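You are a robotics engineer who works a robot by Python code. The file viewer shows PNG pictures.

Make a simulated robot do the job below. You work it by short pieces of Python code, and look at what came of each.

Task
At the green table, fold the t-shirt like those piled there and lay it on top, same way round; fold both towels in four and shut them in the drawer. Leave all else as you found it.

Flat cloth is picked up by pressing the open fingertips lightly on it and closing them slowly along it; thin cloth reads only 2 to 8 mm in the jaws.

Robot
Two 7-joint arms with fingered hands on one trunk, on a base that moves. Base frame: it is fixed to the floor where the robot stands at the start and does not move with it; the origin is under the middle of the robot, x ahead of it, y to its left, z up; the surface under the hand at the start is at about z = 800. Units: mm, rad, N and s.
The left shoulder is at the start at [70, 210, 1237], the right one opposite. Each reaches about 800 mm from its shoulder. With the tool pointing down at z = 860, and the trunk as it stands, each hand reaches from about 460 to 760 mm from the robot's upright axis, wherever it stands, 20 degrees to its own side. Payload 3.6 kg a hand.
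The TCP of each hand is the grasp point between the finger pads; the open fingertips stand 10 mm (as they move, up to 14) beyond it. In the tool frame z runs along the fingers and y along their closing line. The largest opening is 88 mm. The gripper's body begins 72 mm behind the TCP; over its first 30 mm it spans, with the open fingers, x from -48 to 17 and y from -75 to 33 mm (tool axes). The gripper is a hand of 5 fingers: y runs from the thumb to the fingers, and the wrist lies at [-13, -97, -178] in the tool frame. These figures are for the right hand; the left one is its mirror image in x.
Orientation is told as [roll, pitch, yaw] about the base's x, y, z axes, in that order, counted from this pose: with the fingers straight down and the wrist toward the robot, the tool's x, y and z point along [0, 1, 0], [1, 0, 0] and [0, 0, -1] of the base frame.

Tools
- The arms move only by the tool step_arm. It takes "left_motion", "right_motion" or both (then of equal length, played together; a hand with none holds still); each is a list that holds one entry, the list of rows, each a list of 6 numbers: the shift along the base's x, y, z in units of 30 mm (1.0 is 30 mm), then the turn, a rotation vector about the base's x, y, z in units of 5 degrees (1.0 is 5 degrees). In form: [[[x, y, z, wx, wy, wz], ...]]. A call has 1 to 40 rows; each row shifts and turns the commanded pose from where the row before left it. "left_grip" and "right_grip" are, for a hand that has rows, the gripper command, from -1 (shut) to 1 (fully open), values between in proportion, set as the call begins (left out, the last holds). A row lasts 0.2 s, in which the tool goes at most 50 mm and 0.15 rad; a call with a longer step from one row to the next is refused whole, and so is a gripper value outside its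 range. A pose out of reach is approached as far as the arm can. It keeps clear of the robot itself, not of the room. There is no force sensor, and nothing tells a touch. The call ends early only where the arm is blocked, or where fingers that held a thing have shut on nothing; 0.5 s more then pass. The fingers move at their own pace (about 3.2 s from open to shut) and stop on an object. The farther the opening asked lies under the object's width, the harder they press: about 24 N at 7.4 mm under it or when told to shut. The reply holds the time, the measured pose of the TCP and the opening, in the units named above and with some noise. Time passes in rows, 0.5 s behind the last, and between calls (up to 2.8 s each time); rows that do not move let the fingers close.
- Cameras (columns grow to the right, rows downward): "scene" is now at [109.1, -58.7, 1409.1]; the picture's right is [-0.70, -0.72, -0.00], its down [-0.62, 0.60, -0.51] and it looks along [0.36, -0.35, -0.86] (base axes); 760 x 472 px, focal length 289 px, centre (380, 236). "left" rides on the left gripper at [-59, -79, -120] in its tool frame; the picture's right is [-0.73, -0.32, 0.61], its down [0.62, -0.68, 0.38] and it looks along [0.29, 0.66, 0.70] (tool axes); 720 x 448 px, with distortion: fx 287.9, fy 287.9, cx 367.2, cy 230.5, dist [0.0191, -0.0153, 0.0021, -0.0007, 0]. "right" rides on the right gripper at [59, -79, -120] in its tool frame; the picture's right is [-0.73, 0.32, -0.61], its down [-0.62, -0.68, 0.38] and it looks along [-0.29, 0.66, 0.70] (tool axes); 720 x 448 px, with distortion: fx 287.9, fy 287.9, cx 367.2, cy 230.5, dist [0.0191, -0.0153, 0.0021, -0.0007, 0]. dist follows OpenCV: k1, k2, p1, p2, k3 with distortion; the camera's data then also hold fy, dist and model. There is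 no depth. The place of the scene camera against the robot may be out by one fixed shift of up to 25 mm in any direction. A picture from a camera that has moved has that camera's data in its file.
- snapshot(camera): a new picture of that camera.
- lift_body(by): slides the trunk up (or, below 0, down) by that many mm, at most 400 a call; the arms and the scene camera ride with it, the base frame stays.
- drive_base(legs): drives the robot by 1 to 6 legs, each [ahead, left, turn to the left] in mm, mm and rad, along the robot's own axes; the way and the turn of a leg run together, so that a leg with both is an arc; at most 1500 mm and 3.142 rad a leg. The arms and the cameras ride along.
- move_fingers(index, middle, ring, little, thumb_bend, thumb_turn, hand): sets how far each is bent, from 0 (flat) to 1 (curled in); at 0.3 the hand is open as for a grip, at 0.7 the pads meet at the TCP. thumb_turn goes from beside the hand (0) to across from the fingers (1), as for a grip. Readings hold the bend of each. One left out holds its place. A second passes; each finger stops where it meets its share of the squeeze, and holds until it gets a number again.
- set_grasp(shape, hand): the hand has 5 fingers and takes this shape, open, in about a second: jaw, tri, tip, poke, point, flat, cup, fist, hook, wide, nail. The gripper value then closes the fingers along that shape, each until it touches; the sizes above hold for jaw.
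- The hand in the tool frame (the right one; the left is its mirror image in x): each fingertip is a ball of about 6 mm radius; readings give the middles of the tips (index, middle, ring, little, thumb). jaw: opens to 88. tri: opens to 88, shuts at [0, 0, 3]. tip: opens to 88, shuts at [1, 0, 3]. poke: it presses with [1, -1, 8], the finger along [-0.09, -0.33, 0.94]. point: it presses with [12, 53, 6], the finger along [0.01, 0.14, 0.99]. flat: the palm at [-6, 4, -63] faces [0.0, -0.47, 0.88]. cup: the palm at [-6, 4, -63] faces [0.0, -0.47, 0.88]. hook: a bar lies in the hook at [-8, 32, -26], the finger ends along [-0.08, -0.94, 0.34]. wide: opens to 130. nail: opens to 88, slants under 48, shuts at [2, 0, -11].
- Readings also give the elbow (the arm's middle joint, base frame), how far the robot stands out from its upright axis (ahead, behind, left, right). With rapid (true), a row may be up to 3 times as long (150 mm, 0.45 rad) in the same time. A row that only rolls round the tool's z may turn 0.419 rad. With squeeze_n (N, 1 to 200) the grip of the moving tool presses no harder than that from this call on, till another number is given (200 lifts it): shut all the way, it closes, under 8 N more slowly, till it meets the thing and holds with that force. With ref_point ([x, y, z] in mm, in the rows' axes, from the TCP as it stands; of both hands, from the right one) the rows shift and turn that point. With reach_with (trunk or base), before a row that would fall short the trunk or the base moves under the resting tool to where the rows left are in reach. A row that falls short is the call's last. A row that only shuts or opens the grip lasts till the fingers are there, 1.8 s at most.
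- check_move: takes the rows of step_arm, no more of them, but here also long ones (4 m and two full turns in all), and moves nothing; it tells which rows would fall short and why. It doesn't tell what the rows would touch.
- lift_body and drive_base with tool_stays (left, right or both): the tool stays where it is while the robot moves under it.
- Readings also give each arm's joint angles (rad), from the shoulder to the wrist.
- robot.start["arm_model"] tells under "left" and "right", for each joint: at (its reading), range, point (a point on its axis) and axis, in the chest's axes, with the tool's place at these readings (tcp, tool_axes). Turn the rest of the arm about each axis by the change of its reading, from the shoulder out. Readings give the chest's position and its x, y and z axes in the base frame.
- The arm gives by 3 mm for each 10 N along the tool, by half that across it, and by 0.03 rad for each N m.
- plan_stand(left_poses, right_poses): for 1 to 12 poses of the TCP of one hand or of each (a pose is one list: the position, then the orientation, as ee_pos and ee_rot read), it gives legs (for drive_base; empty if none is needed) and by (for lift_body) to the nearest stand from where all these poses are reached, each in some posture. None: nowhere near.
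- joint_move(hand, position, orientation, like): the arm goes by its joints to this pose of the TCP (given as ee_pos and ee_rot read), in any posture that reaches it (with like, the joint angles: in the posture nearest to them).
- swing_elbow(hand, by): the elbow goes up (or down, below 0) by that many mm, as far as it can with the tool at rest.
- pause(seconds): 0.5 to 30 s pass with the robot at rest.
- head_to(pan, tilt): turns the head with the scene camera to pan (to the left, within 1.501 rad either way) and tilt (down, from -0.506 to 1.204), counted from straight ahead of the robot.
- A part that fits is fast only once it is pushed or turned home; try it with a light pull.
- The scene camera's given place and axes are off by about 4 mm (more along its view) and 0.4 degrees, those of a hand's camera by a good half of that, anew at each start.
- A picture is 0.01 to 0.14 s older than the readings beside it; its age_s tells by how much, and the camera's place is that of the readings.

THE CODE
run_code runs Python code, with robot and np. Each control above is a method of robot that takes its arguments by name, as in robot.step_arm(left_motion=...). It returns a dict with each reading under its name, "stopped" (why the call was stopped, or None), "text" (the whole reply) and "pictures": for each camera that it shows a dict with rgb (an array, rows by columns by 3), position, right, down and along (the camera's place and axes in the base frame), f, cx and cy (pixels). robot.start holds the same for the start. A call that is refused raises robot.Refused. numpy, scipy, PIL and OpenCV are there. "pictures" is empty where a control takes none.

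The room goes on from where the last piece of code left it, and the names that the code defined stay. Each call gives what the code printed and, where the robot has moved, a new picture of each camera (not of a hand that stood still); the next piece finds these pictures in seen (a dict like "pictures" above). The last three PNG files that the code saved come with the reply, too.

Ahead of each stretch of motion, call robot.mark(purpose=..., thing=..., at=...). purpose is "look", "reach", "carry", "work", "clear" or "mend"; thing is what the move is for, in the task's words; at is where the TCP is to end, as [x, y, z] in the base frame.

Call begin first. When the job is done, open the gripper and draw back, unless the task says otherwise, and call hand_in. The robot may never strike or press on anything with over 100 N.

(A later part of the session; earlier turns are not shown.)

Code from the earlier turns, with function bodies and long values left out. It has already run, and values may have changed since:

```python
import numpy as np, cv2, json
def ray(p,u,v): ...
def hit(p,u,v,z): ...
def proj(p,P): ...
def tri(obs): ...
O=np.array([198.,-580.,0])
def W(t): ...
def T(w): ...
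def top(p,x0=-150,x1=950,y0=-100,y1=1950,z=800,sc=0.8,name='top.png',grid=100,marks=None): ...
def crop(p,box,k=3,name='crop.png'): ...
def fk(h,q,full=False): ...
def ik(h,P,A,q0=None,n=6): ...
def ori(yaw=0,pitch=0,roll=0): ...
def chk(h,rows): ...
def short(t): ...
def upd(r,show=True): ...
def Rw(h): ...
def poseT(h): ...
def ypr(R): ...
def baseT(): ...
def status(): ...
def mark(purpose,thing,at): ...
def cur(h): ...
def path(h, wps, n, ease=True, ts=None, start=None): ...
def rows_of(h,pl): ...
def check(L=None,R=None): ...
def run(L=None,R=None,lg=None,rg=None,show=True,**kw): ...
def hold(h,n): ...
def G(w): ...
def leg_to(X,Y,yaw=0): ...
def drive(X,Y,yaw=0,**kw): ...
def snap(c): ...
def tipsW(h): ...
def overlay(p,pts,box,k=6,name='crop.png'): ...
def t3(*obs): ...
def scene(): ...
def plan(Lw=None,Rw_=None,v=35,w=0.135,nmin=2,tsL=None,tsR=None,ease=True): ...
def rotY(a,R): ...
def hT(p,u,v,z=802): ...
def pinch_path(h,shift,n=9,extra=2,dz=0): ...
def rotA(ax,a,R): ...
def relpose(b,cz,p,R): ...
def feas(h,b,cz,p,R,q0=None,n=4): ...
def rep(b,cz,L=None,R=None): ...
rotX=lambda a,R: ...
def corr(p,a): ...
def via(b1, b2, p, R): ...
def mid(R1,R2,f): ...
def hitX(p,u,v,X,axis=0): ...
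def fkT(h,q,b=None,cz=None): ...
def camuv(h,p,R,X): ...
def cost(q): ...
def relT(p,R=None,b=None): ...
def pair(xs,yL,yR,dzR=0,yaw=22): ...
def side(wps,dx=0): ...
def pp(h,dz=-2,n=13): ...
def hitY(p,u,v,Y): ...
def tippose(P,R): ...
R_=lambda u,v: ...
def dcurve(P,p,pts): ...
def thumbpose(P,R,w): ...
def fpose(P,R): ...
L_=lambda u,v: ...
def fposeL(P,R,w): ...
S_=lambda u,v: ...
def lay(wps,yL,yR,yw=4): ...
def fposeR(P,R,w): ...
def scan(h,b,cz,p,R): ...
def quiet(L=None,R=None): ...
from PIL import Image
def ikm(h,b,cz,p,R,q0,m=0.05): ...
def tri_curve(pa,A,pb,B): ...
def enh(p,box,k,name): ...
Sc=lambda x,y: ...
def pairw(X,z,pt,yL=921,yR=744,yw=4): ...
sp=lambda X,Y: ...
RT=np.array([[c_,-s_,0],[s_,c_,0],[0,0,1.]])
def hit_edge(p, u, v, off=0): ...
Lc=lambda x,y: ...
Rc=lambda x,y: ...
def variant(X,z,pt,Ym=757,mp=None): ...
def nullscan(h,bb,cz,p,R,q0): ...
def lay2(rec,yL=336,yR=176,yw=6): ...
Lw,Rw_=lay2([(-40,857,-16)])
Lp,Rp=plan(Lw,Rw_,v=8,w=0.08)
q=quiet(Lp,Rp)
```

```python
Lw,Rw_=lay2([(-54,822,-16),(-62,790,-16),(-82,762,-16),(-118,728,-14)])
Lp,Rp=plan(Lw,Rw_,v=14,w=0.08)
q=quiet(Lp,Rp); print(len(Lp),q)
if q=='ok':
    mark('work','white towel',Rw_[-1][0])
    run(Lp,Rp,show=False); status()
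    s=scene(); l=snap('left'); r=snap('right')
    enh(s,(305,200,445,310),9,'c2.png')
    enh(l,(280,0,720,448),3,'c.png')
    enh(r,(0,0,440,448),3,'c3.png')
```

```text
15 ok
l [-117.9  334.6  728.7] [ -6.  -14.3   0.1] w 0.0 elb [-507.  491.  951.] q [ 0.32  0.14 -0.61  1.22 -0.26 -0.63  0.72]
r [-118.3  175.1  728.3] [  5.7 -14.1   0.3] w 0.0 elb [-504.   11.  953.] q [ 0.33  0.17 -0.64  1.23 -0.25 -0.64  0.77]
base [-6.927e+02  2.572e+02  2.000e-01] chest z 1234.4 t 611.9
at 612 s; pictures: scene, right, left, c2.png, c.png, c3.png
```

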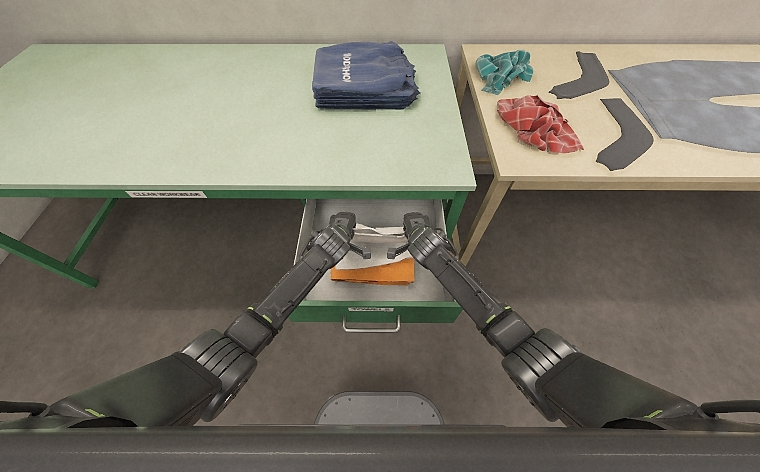

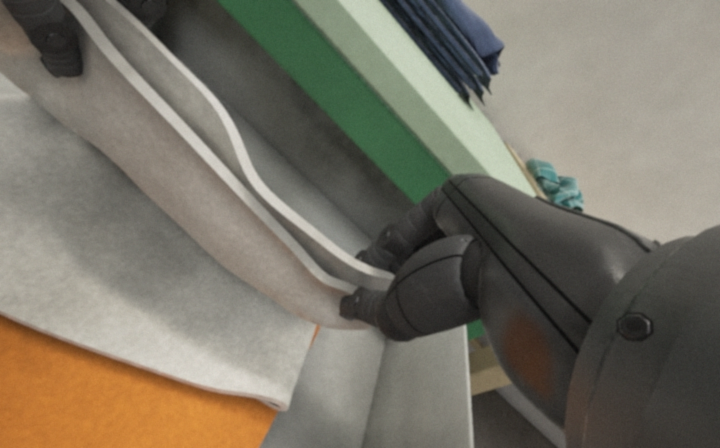

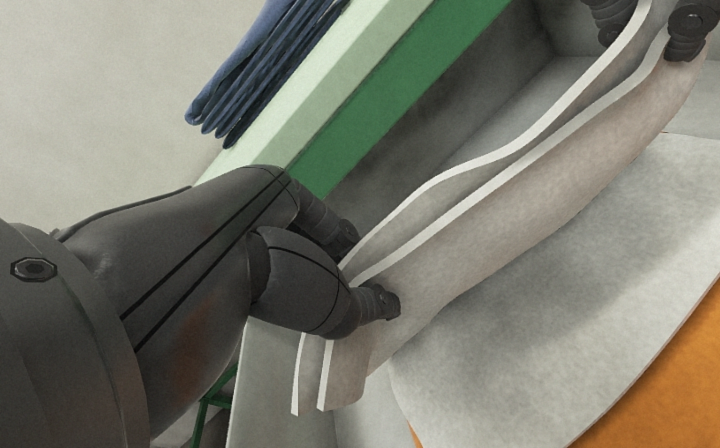

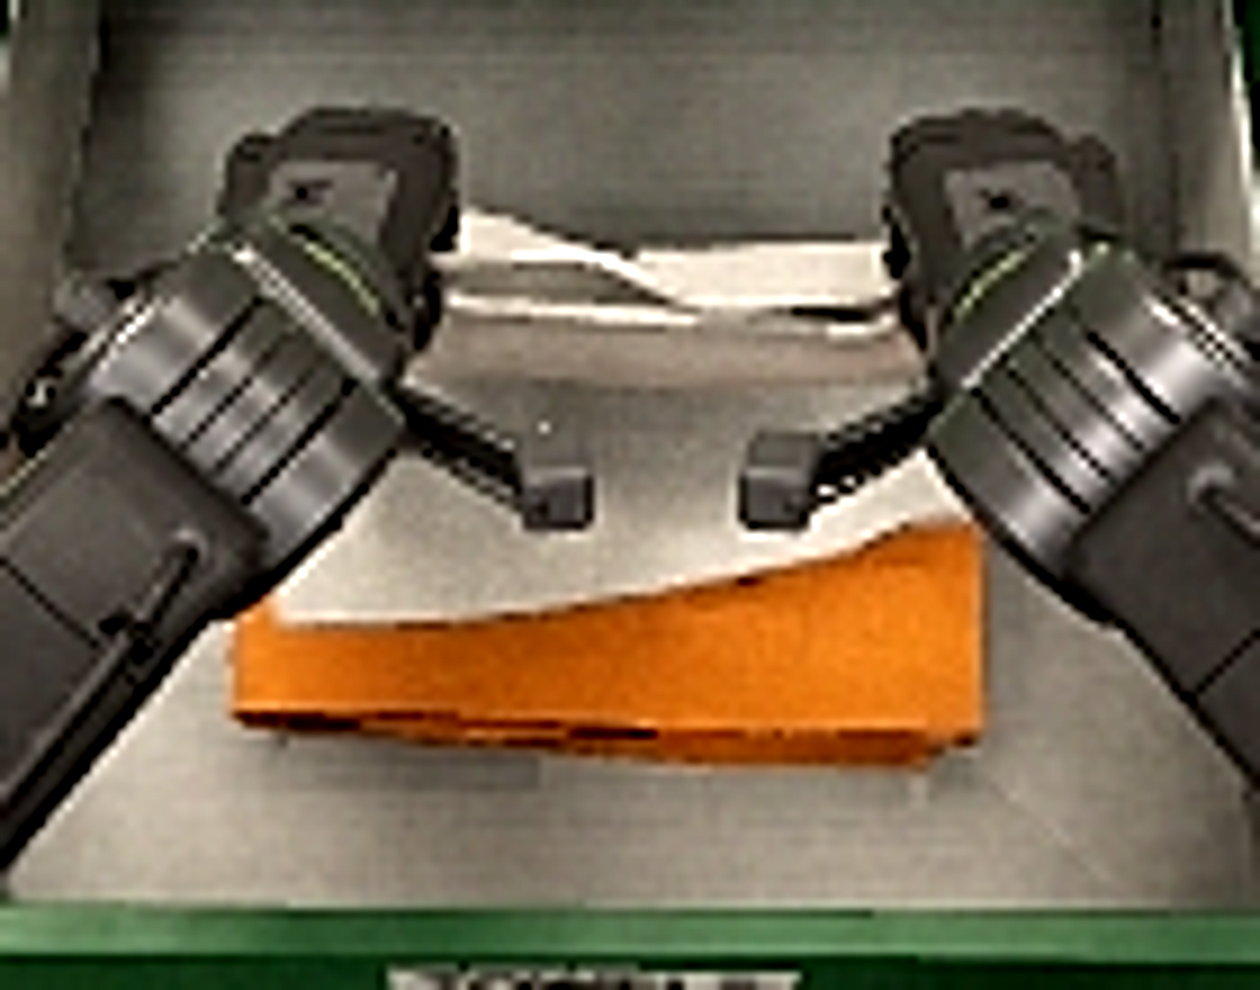

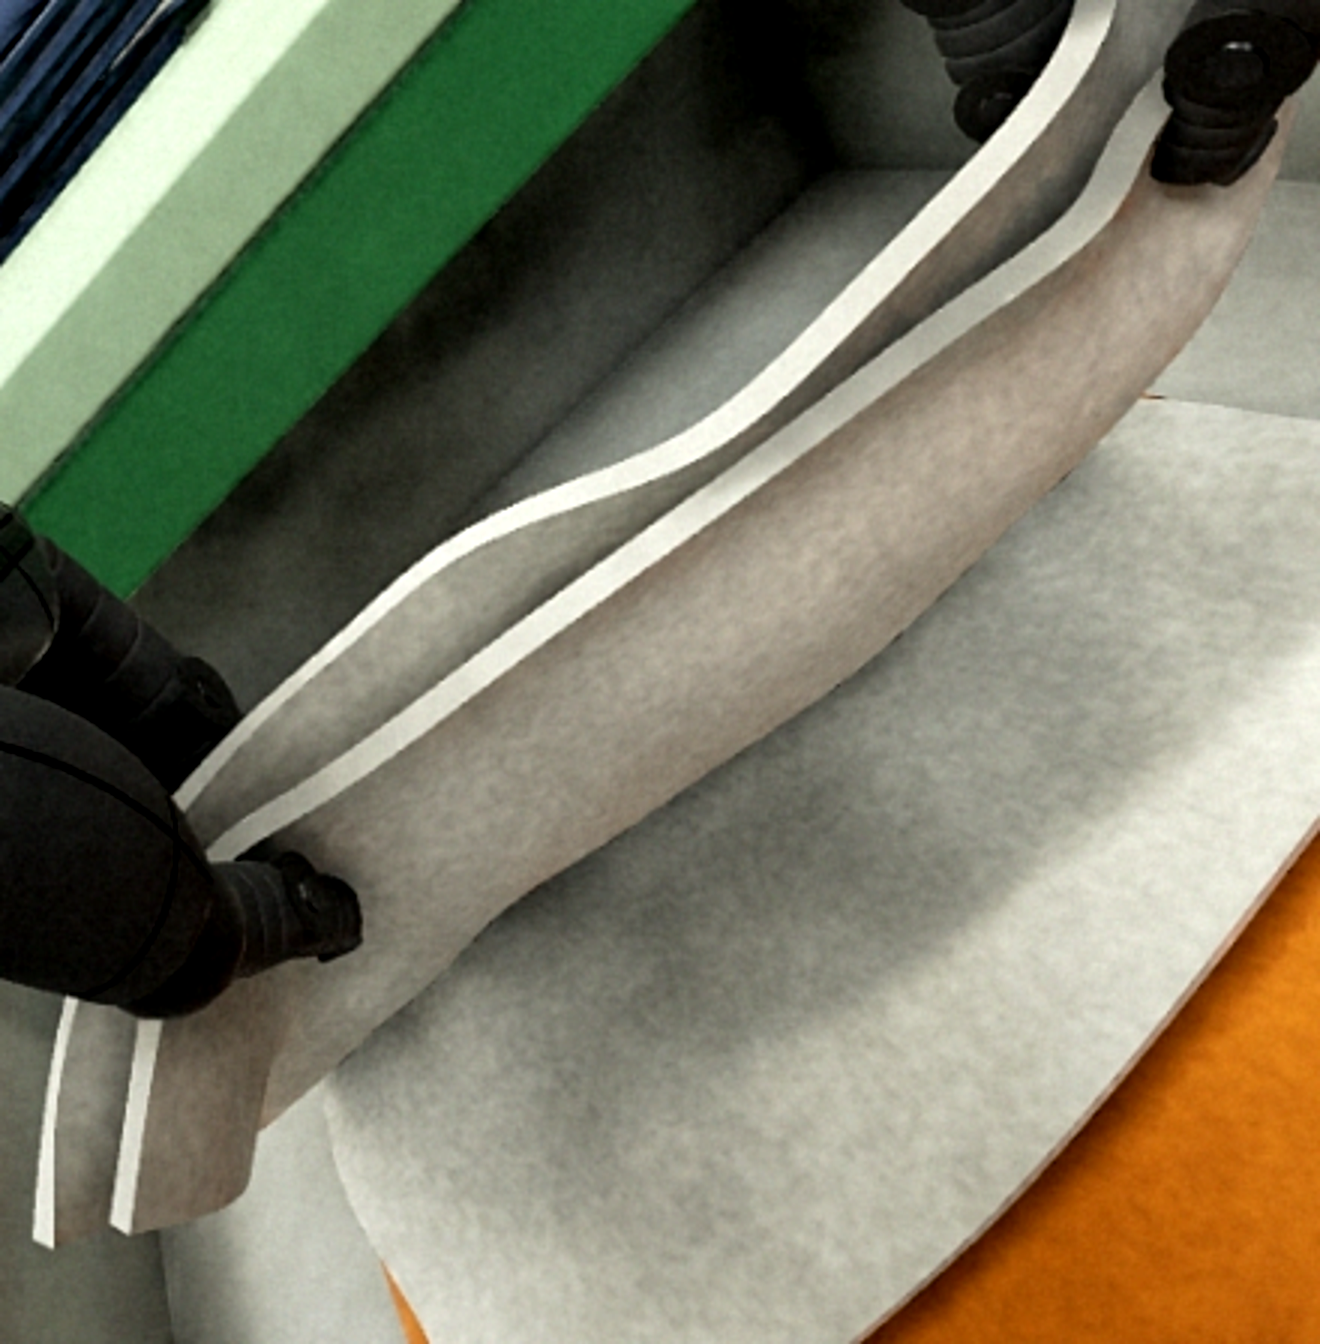

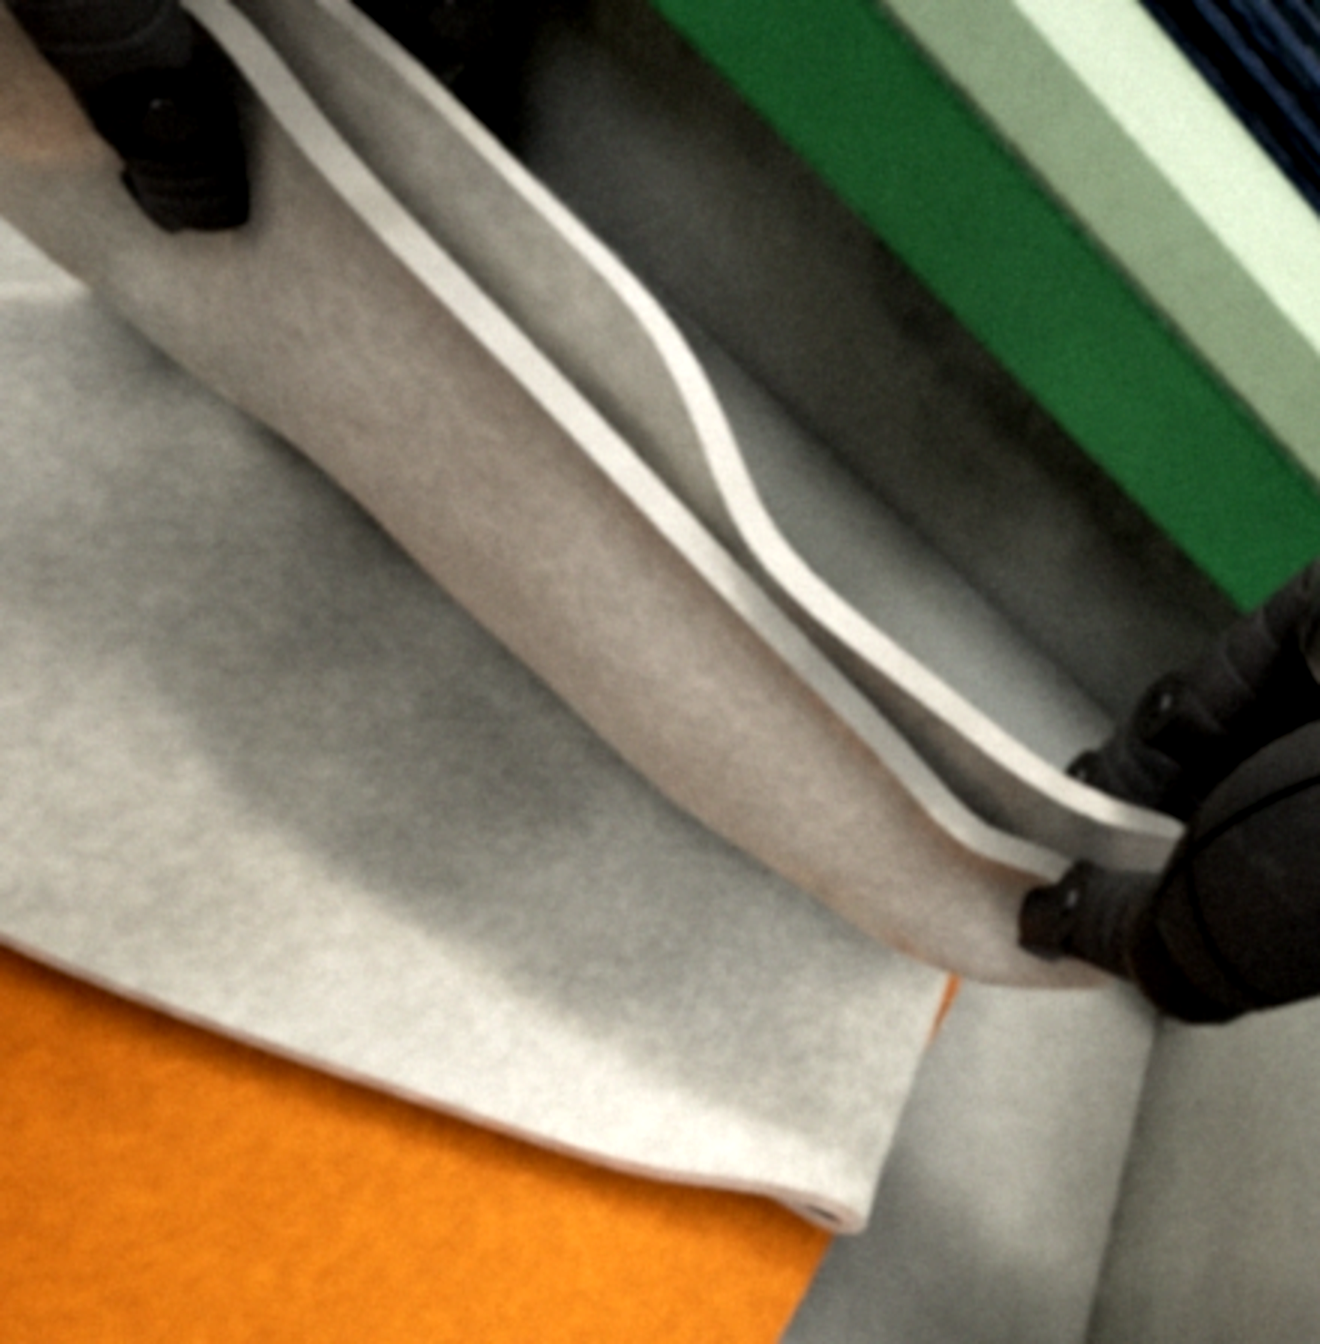

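```python
import cv2
from scipy.ndimage import gaussian_filter, uniform_filter
def projN(p,P):
    P=np.asarray(P,float); Pw=P@RT.T+O
    d_=Pw-np.array(p['position']); x=d_@np.array(p['right']); y=d_@np.array(p['down']); z=d_@np.array(p['along'])
    x=x/z; y=y/z
    if 'dist' in p and p['dist'] is not None:
        k1,k2,p1,p2,k3=p['dist']; r2=x*x+y*y; f_=1+k1*r2+k2*r2*r2+k3*r2**3
        x,y=x*f_+2*p1*x*y+p2*(r2+2*x*x), y*f_+p1*(r2+2*y*y)+2*p2*x*y
    return p['f']*x+p['cx'], p.get('fy',p['f'])*y+p['cy']
print(projN(l,np.array([-170,280,650.])),proj(l,W(np.array([-170,280,650.]))))
def avg(cam,n=8):
    ps=[snap(cam) for _ in range(n)]; p=dict(ps[-1]); p['g']=np.mean([q_['rgb'].astype(np.float32).mean(2) for q_ in ps],0); p['rgb']=np.mean([q_['rgb'].astype(np.float32) for q_ in ps],0).astype(np.uint8); return p
la=avg('left'); ra=avg('right')
def sweep(pa,pb,x0,x1,y0,y1,zs,res=0.7,win=9):
    Xs=np.arange(x1,x0,-res); Ys=np.arange(y1,y0,-res); XX,YY=np.meshgrid(Xs,Ys,indexing='ij'); sc_=[]
    for z in zs:
        P=np.stack([XX,YY,np.full_like(XX,z)],-1); ims=[]; ok=np.ones(XX.shape,bool)
        for p in (pa,pb):
            u,v=projN(p,P); ok&=(u>1)&(u<718)&(v>1)&(v<446)
            im=cv2.remap(p['g'],u.astype(np.float32),v.astype(np.float32),cv2.INTER_LINEAR,borderMode=cv2.BORDER_REPLICATE)
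            im=gaussian_filter(im,1.2)-gaussian_filter(im,5); ims.append(np.tanh(im/3))
        a,b_=ims; n_=gaussian_filter(a*b_,win)/np.sqrt(gaussian_filter(a*a,win)*gaussian_filter(b_*b_,win)+1e-6); n_[~ok]=-1; sc_.append(n_)
    sc_=np.array(sc_); return Xs,Ys,zs[sc_.argmax(0)],sc_.max(0)
zs=np.arange(620,690,0.75)
Xs,Ys,H,C=sweep(la,ra,-215,-60,170,380,zs)
im=cv2.applyColorMap(np.clip((H-630)/35*255,0,255).astype(np.uint8),cv2.COLORMAP_JET)[:,:,::-1].copy(); im[C<0.45]=0
Image.fromarray(im).resize((im.shape[1]*4,im.shape[0]*4),Image.NEAREST).save('h.png')
for X in range(-70,-215,-10):
    i=np.argmin(abs(Xs-X)); print(X,' '.join(('%5.1f'%H[i,np.argmin(abs(Ys-Y))] if C[i,np.argmin(abs(Ys-Y))]>0.45 else '    .') for Y in range(360,170,-15)))
print('Y   ',' '.join('%5d'%Y for Y in range(360,170,-15)))
```

```text
(np.float64(593.8730073786035), np.float64(357.20005035556443)) [593.87300738 357.20005036]
-70     . 620.0 628.2     .     . 622.2     .     .     . 620.0 689.8 689.8 689.8
-80     . 624.5 637.2 638.8 637.2 630.5 630.5     . 620.0 621.5 620.0     . 620.0
-90 649.2 636.5 645.5 647.8 645.5 641.8 644.8 638.0 632.0 631.2 635.0 638.8 632.0
-100 653.8     . 653.8 660.5 658.2 653.0 655.2 644.8 644.8 644.8 647.0 647.8 650.0
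-110 658.2 670.2 653.8 668.8 668.0 664.2 665.8 662.0 645.5 647.0 649.2 650.8 653.0
-120 649.2 650.8 651.5 683.0 674.8 677.8 674.8 672.5 645.5 647.0 648.5 651.5 656.0
-130     . 648.5 650.0 650.0 644.8 643.2 642.5 644.0 645.5 647.0 648.5 650.8 656.8
-140     .     . 648.5 649.2 645.5 644.0 643.2 644.0 646.2 647.0 648.5 650.8 620.0
-150     .     .     . 647.0 646.2 643.2 644.0 645.5 646.2 647.0 648.5 647.8     .
-160     .     .     .     . 646.2 644.0 644.0 668.8 646.2 647.8 666.5     .     .
-170     .     .     .     . 644.8 644.0 644.8 683.0 689.0 654.5     .     .     .
-180     .     .     .     .     . 646.2 658.2 657.5 656.8     .     .     .     .
-190     .     .     .     .     .     . 659.0 658.2     .     .     .     .     .
-200     .     .     .     .     .     .     . 666.5     .     .     .     .     .
-210     .     .     .     .     .     .     .     .     .     .     .     .     .
Y      360   345   330   315   300   285   270   255   240   225   210   195   180
at 612 s; pictures: h.png
```

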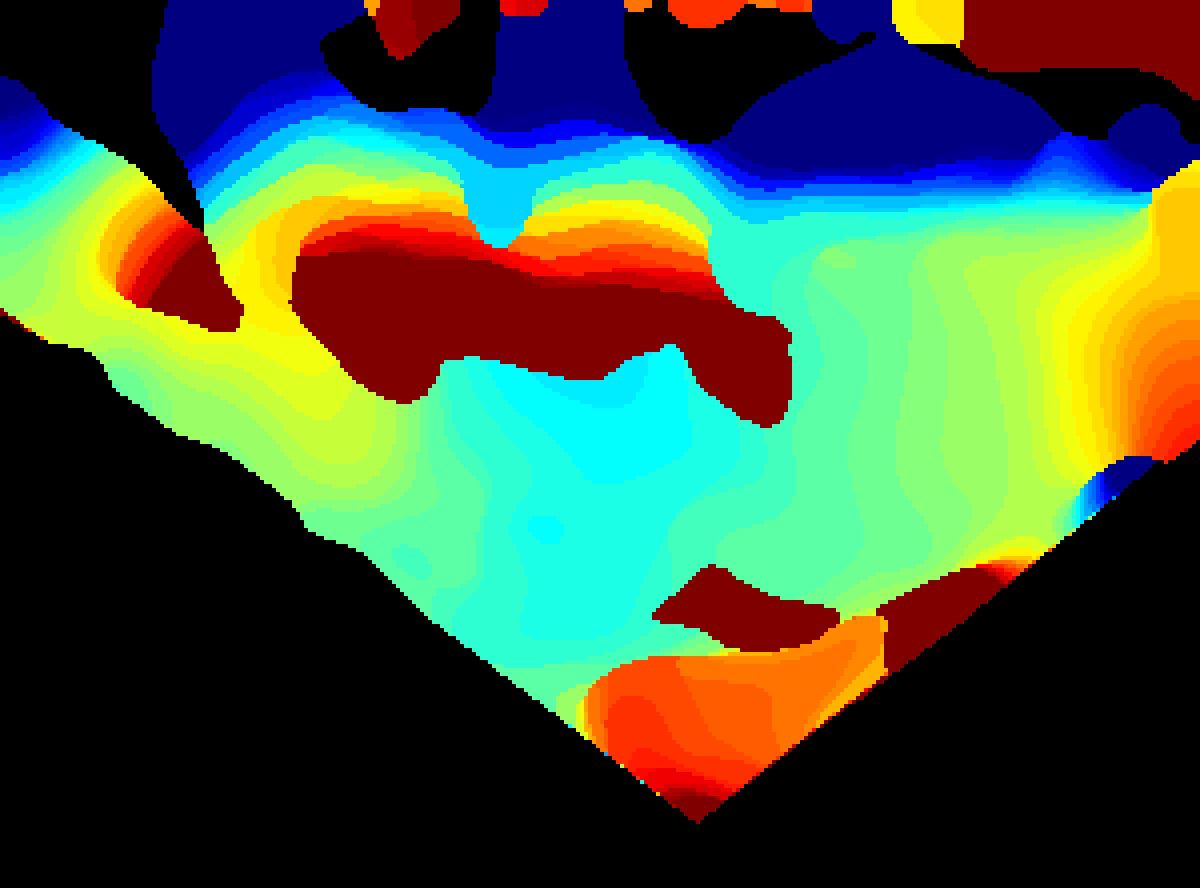

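```python
Lw,Rw_=lay2([(-82,768,-16),(-58,820,-16),(-36,885,-16),(-22,945,-16)])
Lp1,Rp1=plan(Lw,Rw_,v=20,w=0.08)
Lw,Rw_=lay2([(-40,922,-16),(-85,885,-16),(-150,830,-16),(-220,780,-15),(-275,750,-14)])
Lp2=path('left',Lw,22,start=Lp1[-1]); Rp2=path('right',Rw_,22,start=Rp1[-1])
print(len(Lp1),quiet(Lp1+Lp2,Rp1+Rp2))
if quiet(Lp1+Lp2,Rp1+Rp2)=='ok':
    mark('mend','white towel',Rp1[-1][0])
    run(Lp1,Rp1,show=False); status()
    s=scene(); enh(s,(305,150,445,310),7,'c2.png')
```

```text
16 ok
l [-21.5 334.1 945.3] [ -5.8 -16.1  -0.1] w 0.0 elb [-406.  514. 1024.] q [ 0.73  0.22 -0.66  1.41  0.13 -1.07  0.57]
r [-22.3 175.2 945. ] [  5.8 -16.    0.3] w 0.0 elb [-407.   -3. 1020.] q [ 0.71  0.21 -0.63  1.43  0.12 -1.08  0.55]
base [-6.927e+02  2.572e+02  2.000e-01] chest z 1234.9 t 615.7
at 616 s; pictures: scene, right, left, c2.png
```

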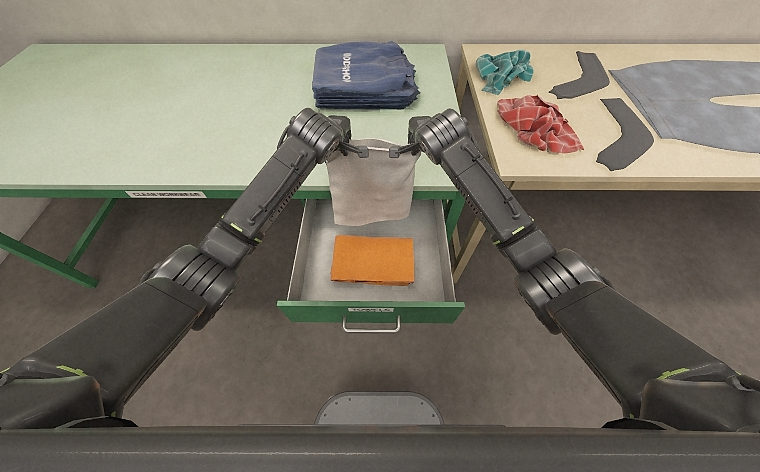

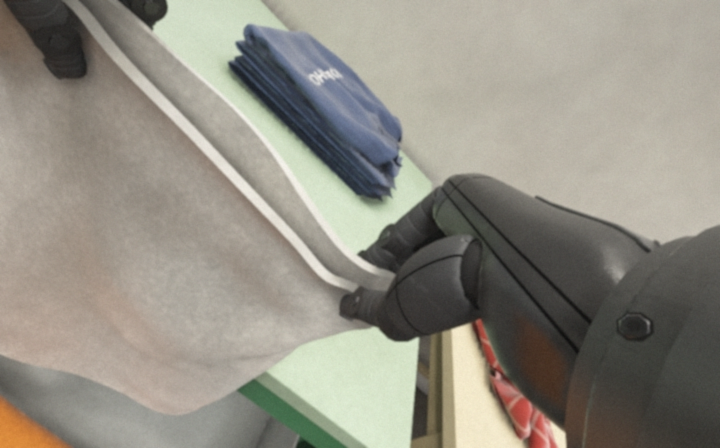

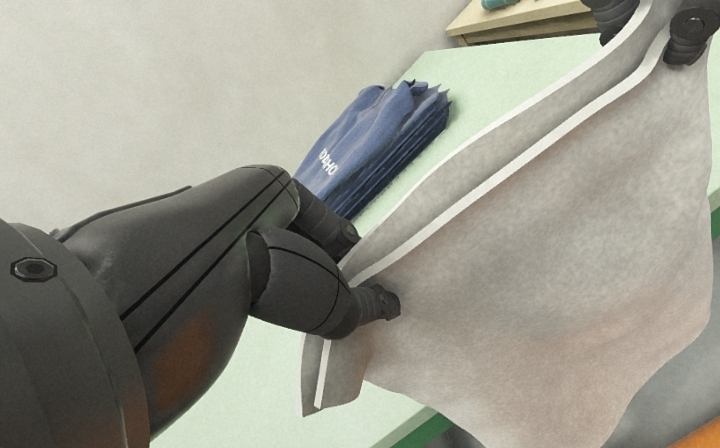

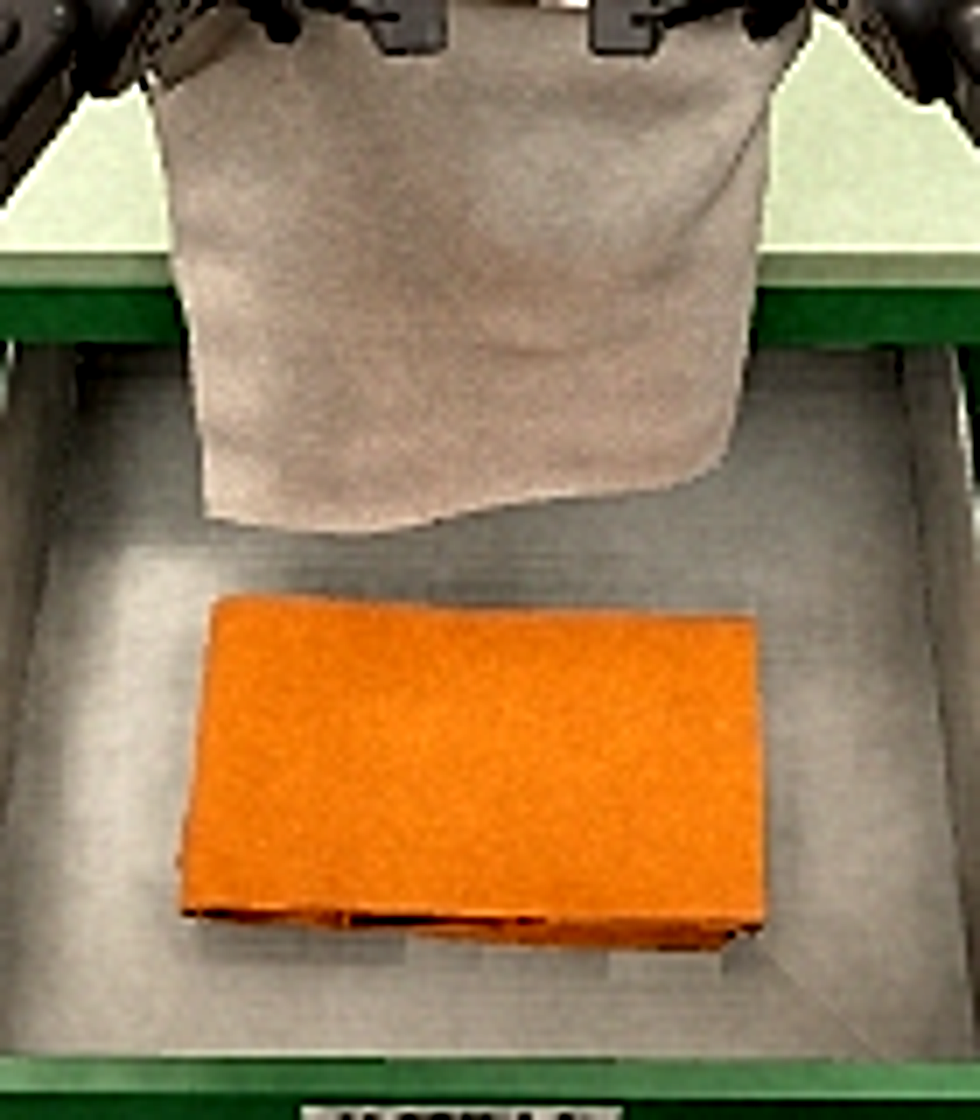

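```python
status()
s=scene()
from PIL import Image
Image.fromarray(s['rgb']).resize((1520,944)).save('s.png')
print(len(Lp2),len(Rp2))
print(quiet(Lp2,Rp2))
import inspect
```

```text
l [-21.5 334.1 945.3] [ -5.8 -16.1  -0.1] w 0.0 elb [-406.  514. 1024.] q [ 0.73  0.22 -0.66  1.41  0.13 -1.07  0.57]
r [-22.3 175.2 945. ] [  5.8 -16.    0.3] w 0.0 elb [-407.   -3. 1020.] q [ 0.71  0.21 -0.63  1.43  0.12 -1.08  0.55]
base [-6.927e+02  2.572e+02  2.000e-01] chest z 1234.9 t 615.7
22 22
ok
at 618 s; pictures: scene, s.png
```

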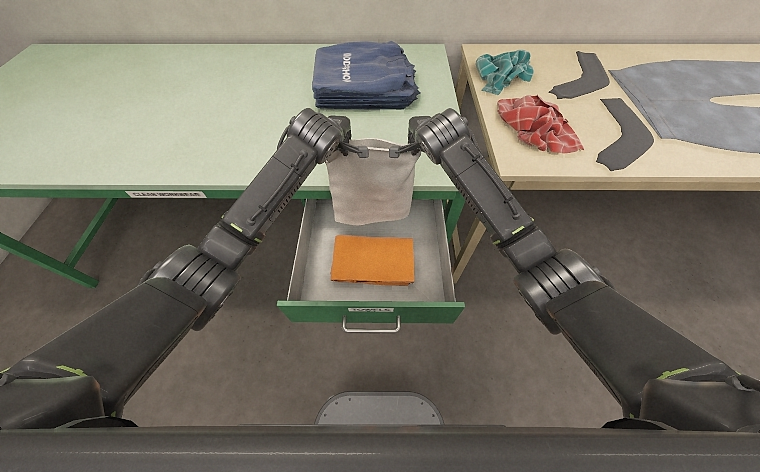

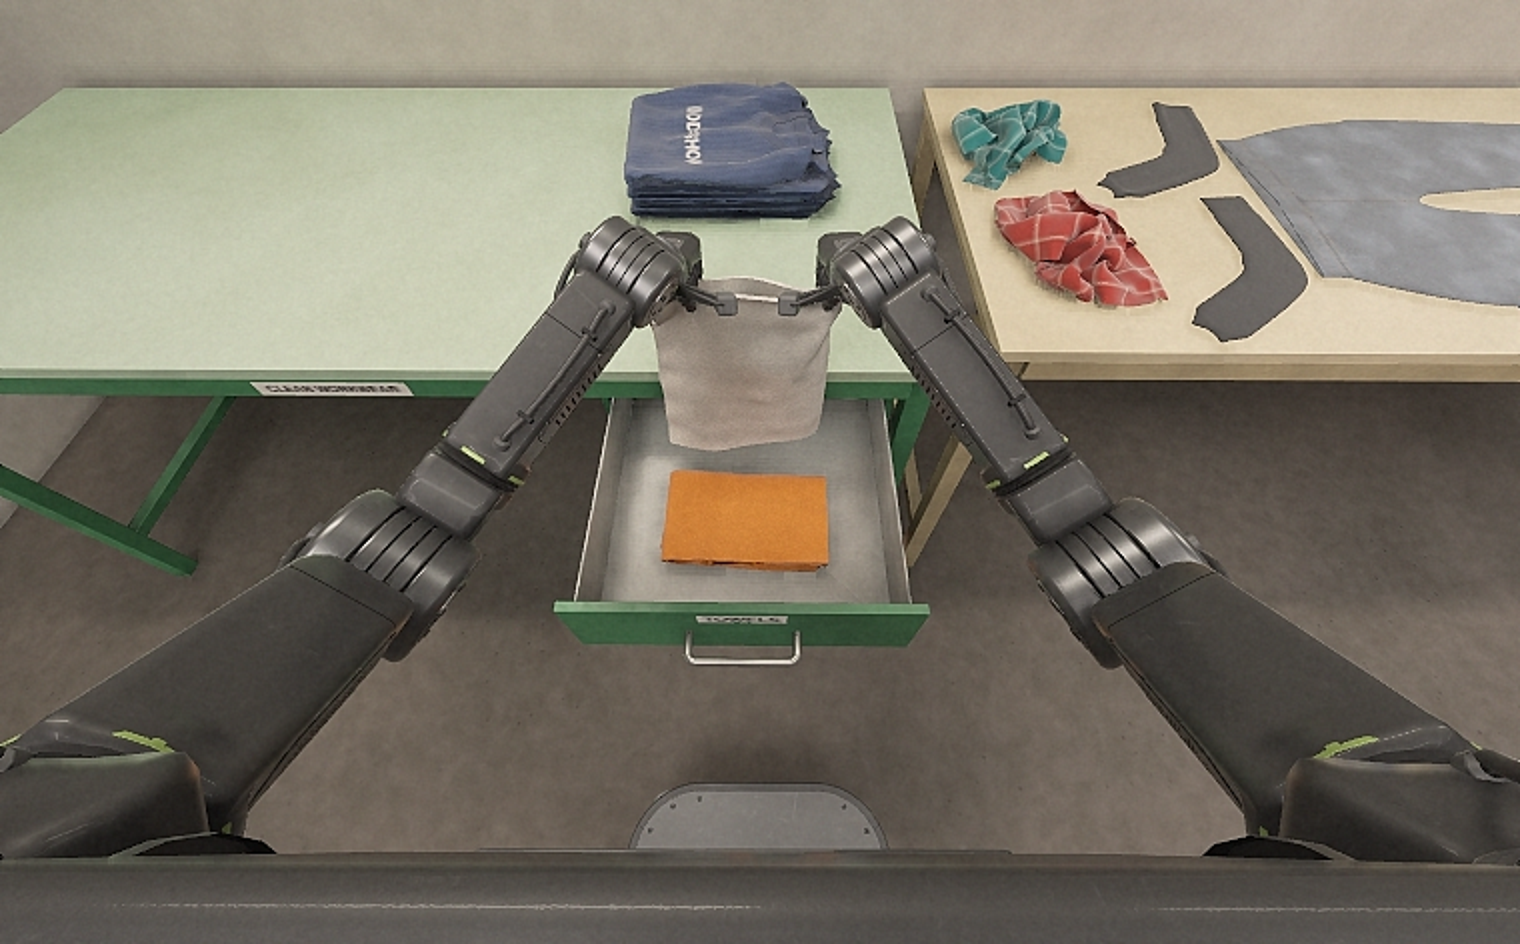

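```python
mark('work','white towel',(-275,256,750))
r=run(Lp2,Rp2,show=False)
print(r['stopped']);status()
s=scene()
top(s,-330,20,60,480,z=655,sc=2.6,grid=50)
Image.fromarray(s['rgb'][120:360,250:510]).resize((1040,960),Image.BICUBIC).save('s.png')
```

```text
None
l [-275.4  334.3  750.8] [ -6.1 -14.2  -0.2] w 0.0 elb [-623.  561.  942.] q [-0.06  0.38 -0.75  1.83 -0.45 -0.88  0.94]
r [-275.1  174.9  750.2] [  5.7 -14.2   0.3] w 0.0 elb [-626.  -47.  940.] q [-0.09  0.36 -0.72  1.83 -0.46 -0.87  0.93]
base [-6.927e+02  2.572e+02  2.000e-01] chest z 1234.5 t 622.5
at 623 s; pictures: scene, right, left, top.png, s.png
```

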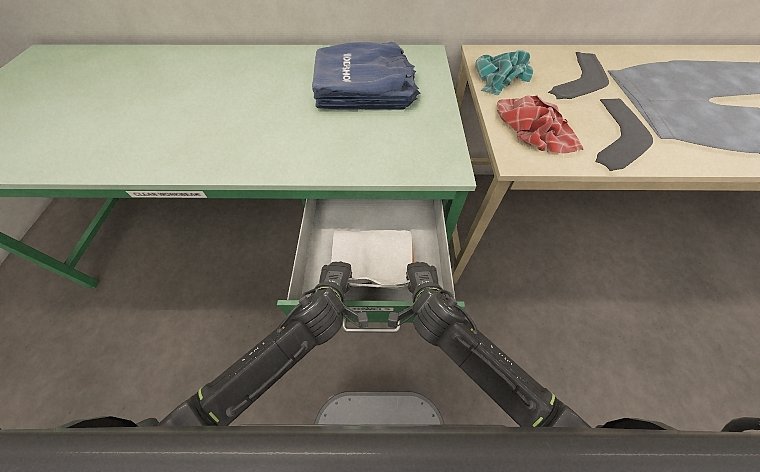

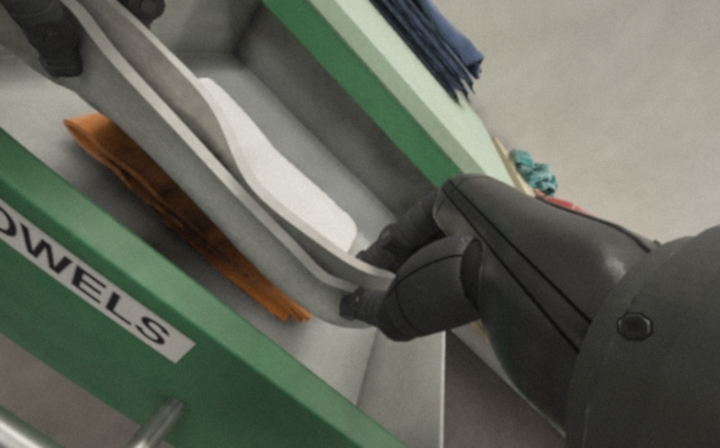

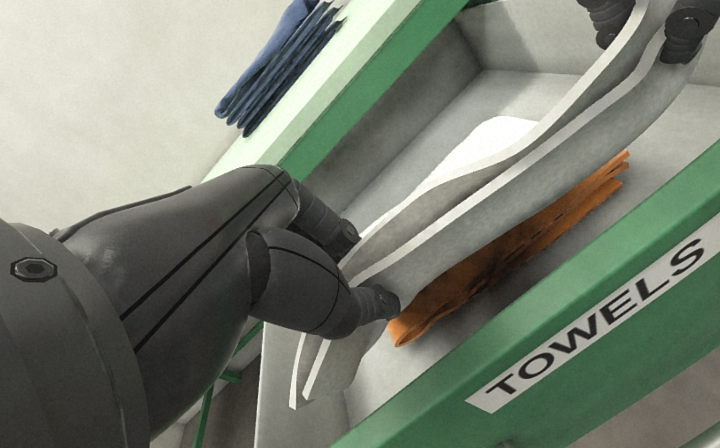

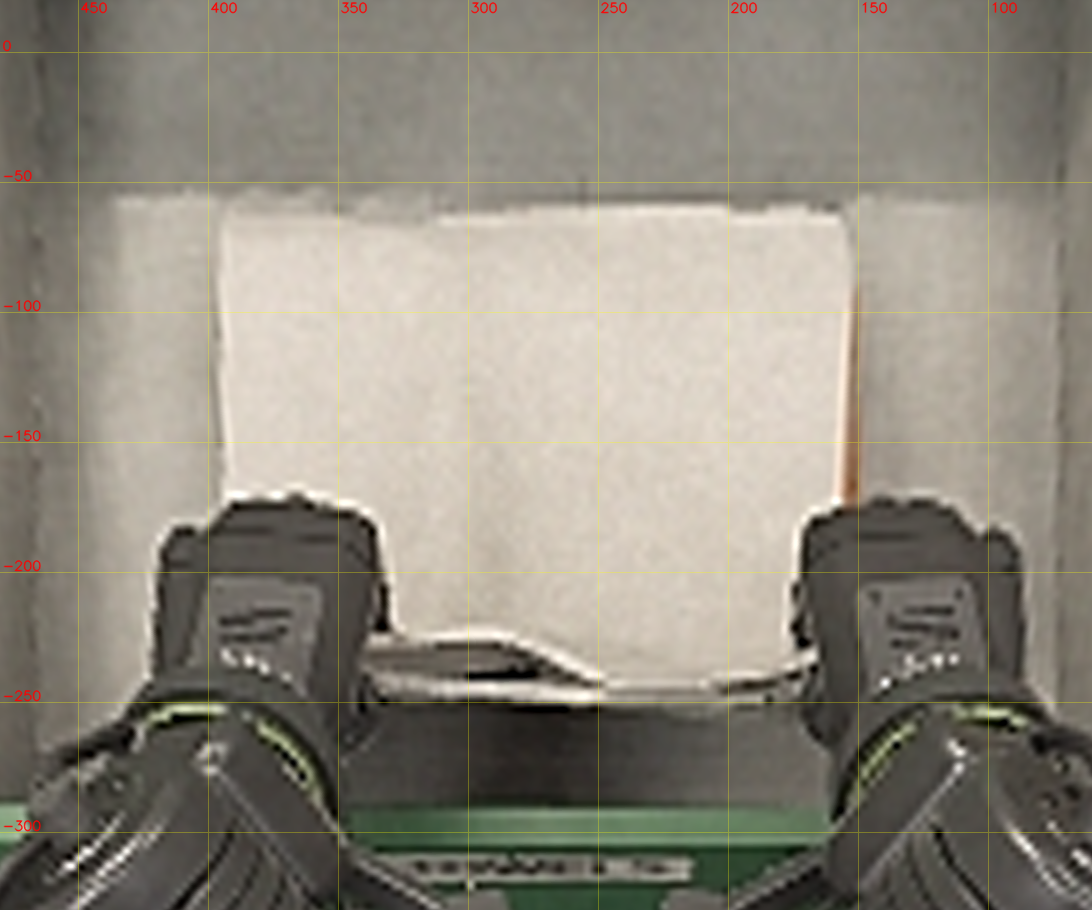

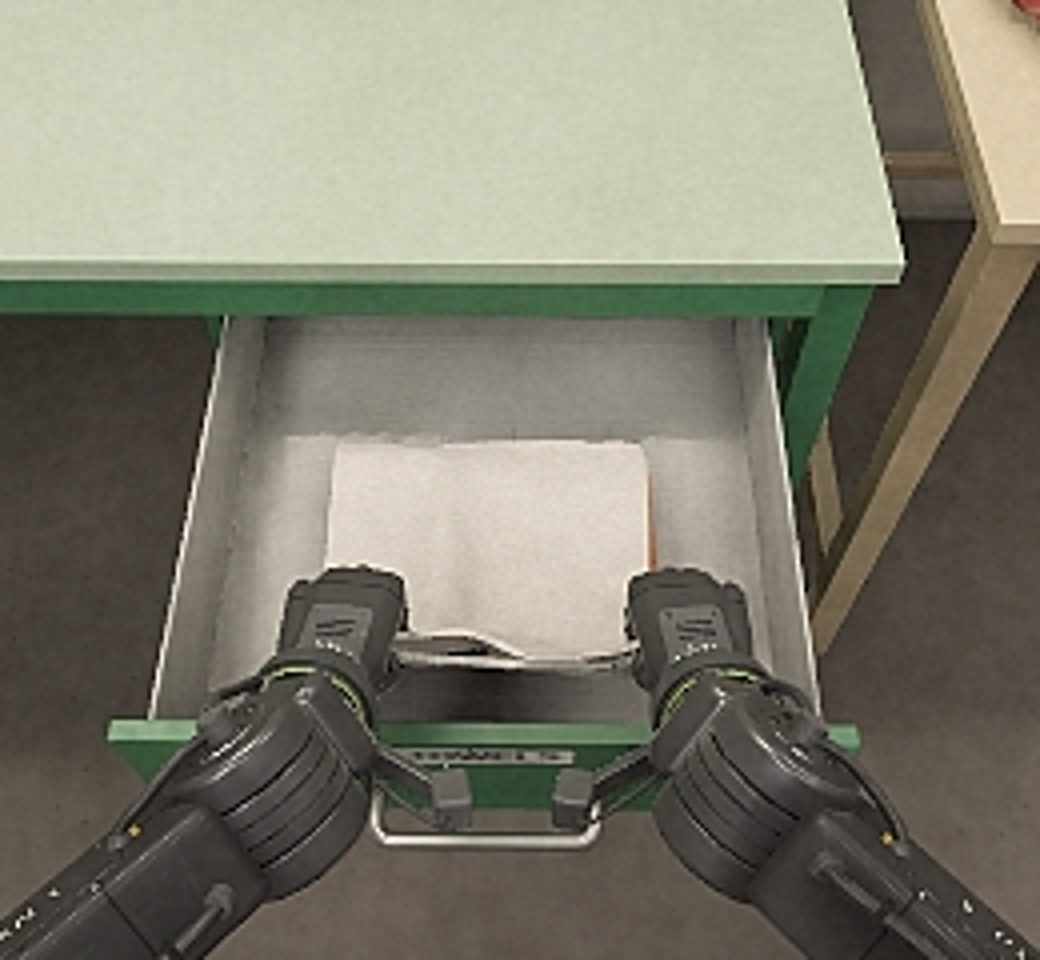

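```python
s=avg('scene');pl=avg('left');pr=avg('right')
a=s['rgb'][215:295,315:430].astype(float)
a=np.clip((a-110)*2.0,0,255).astype(np.uint8)
Image.fromarray(a).resize((1150,800),Image.BICUBIC).save('a.png')
b=pl['rgb'][60:448,240:720];Image.fromarray(b).resize((1200,970),Image.BICUBIC).save('b.png')
c=pr['rgb'][0:360,0:480];Image.fromarray(c).resize((1200,900),Image.BICUBIC).save('c.png')
```

```text
at 623 s; pictures: a.png, b.png, c.png
```

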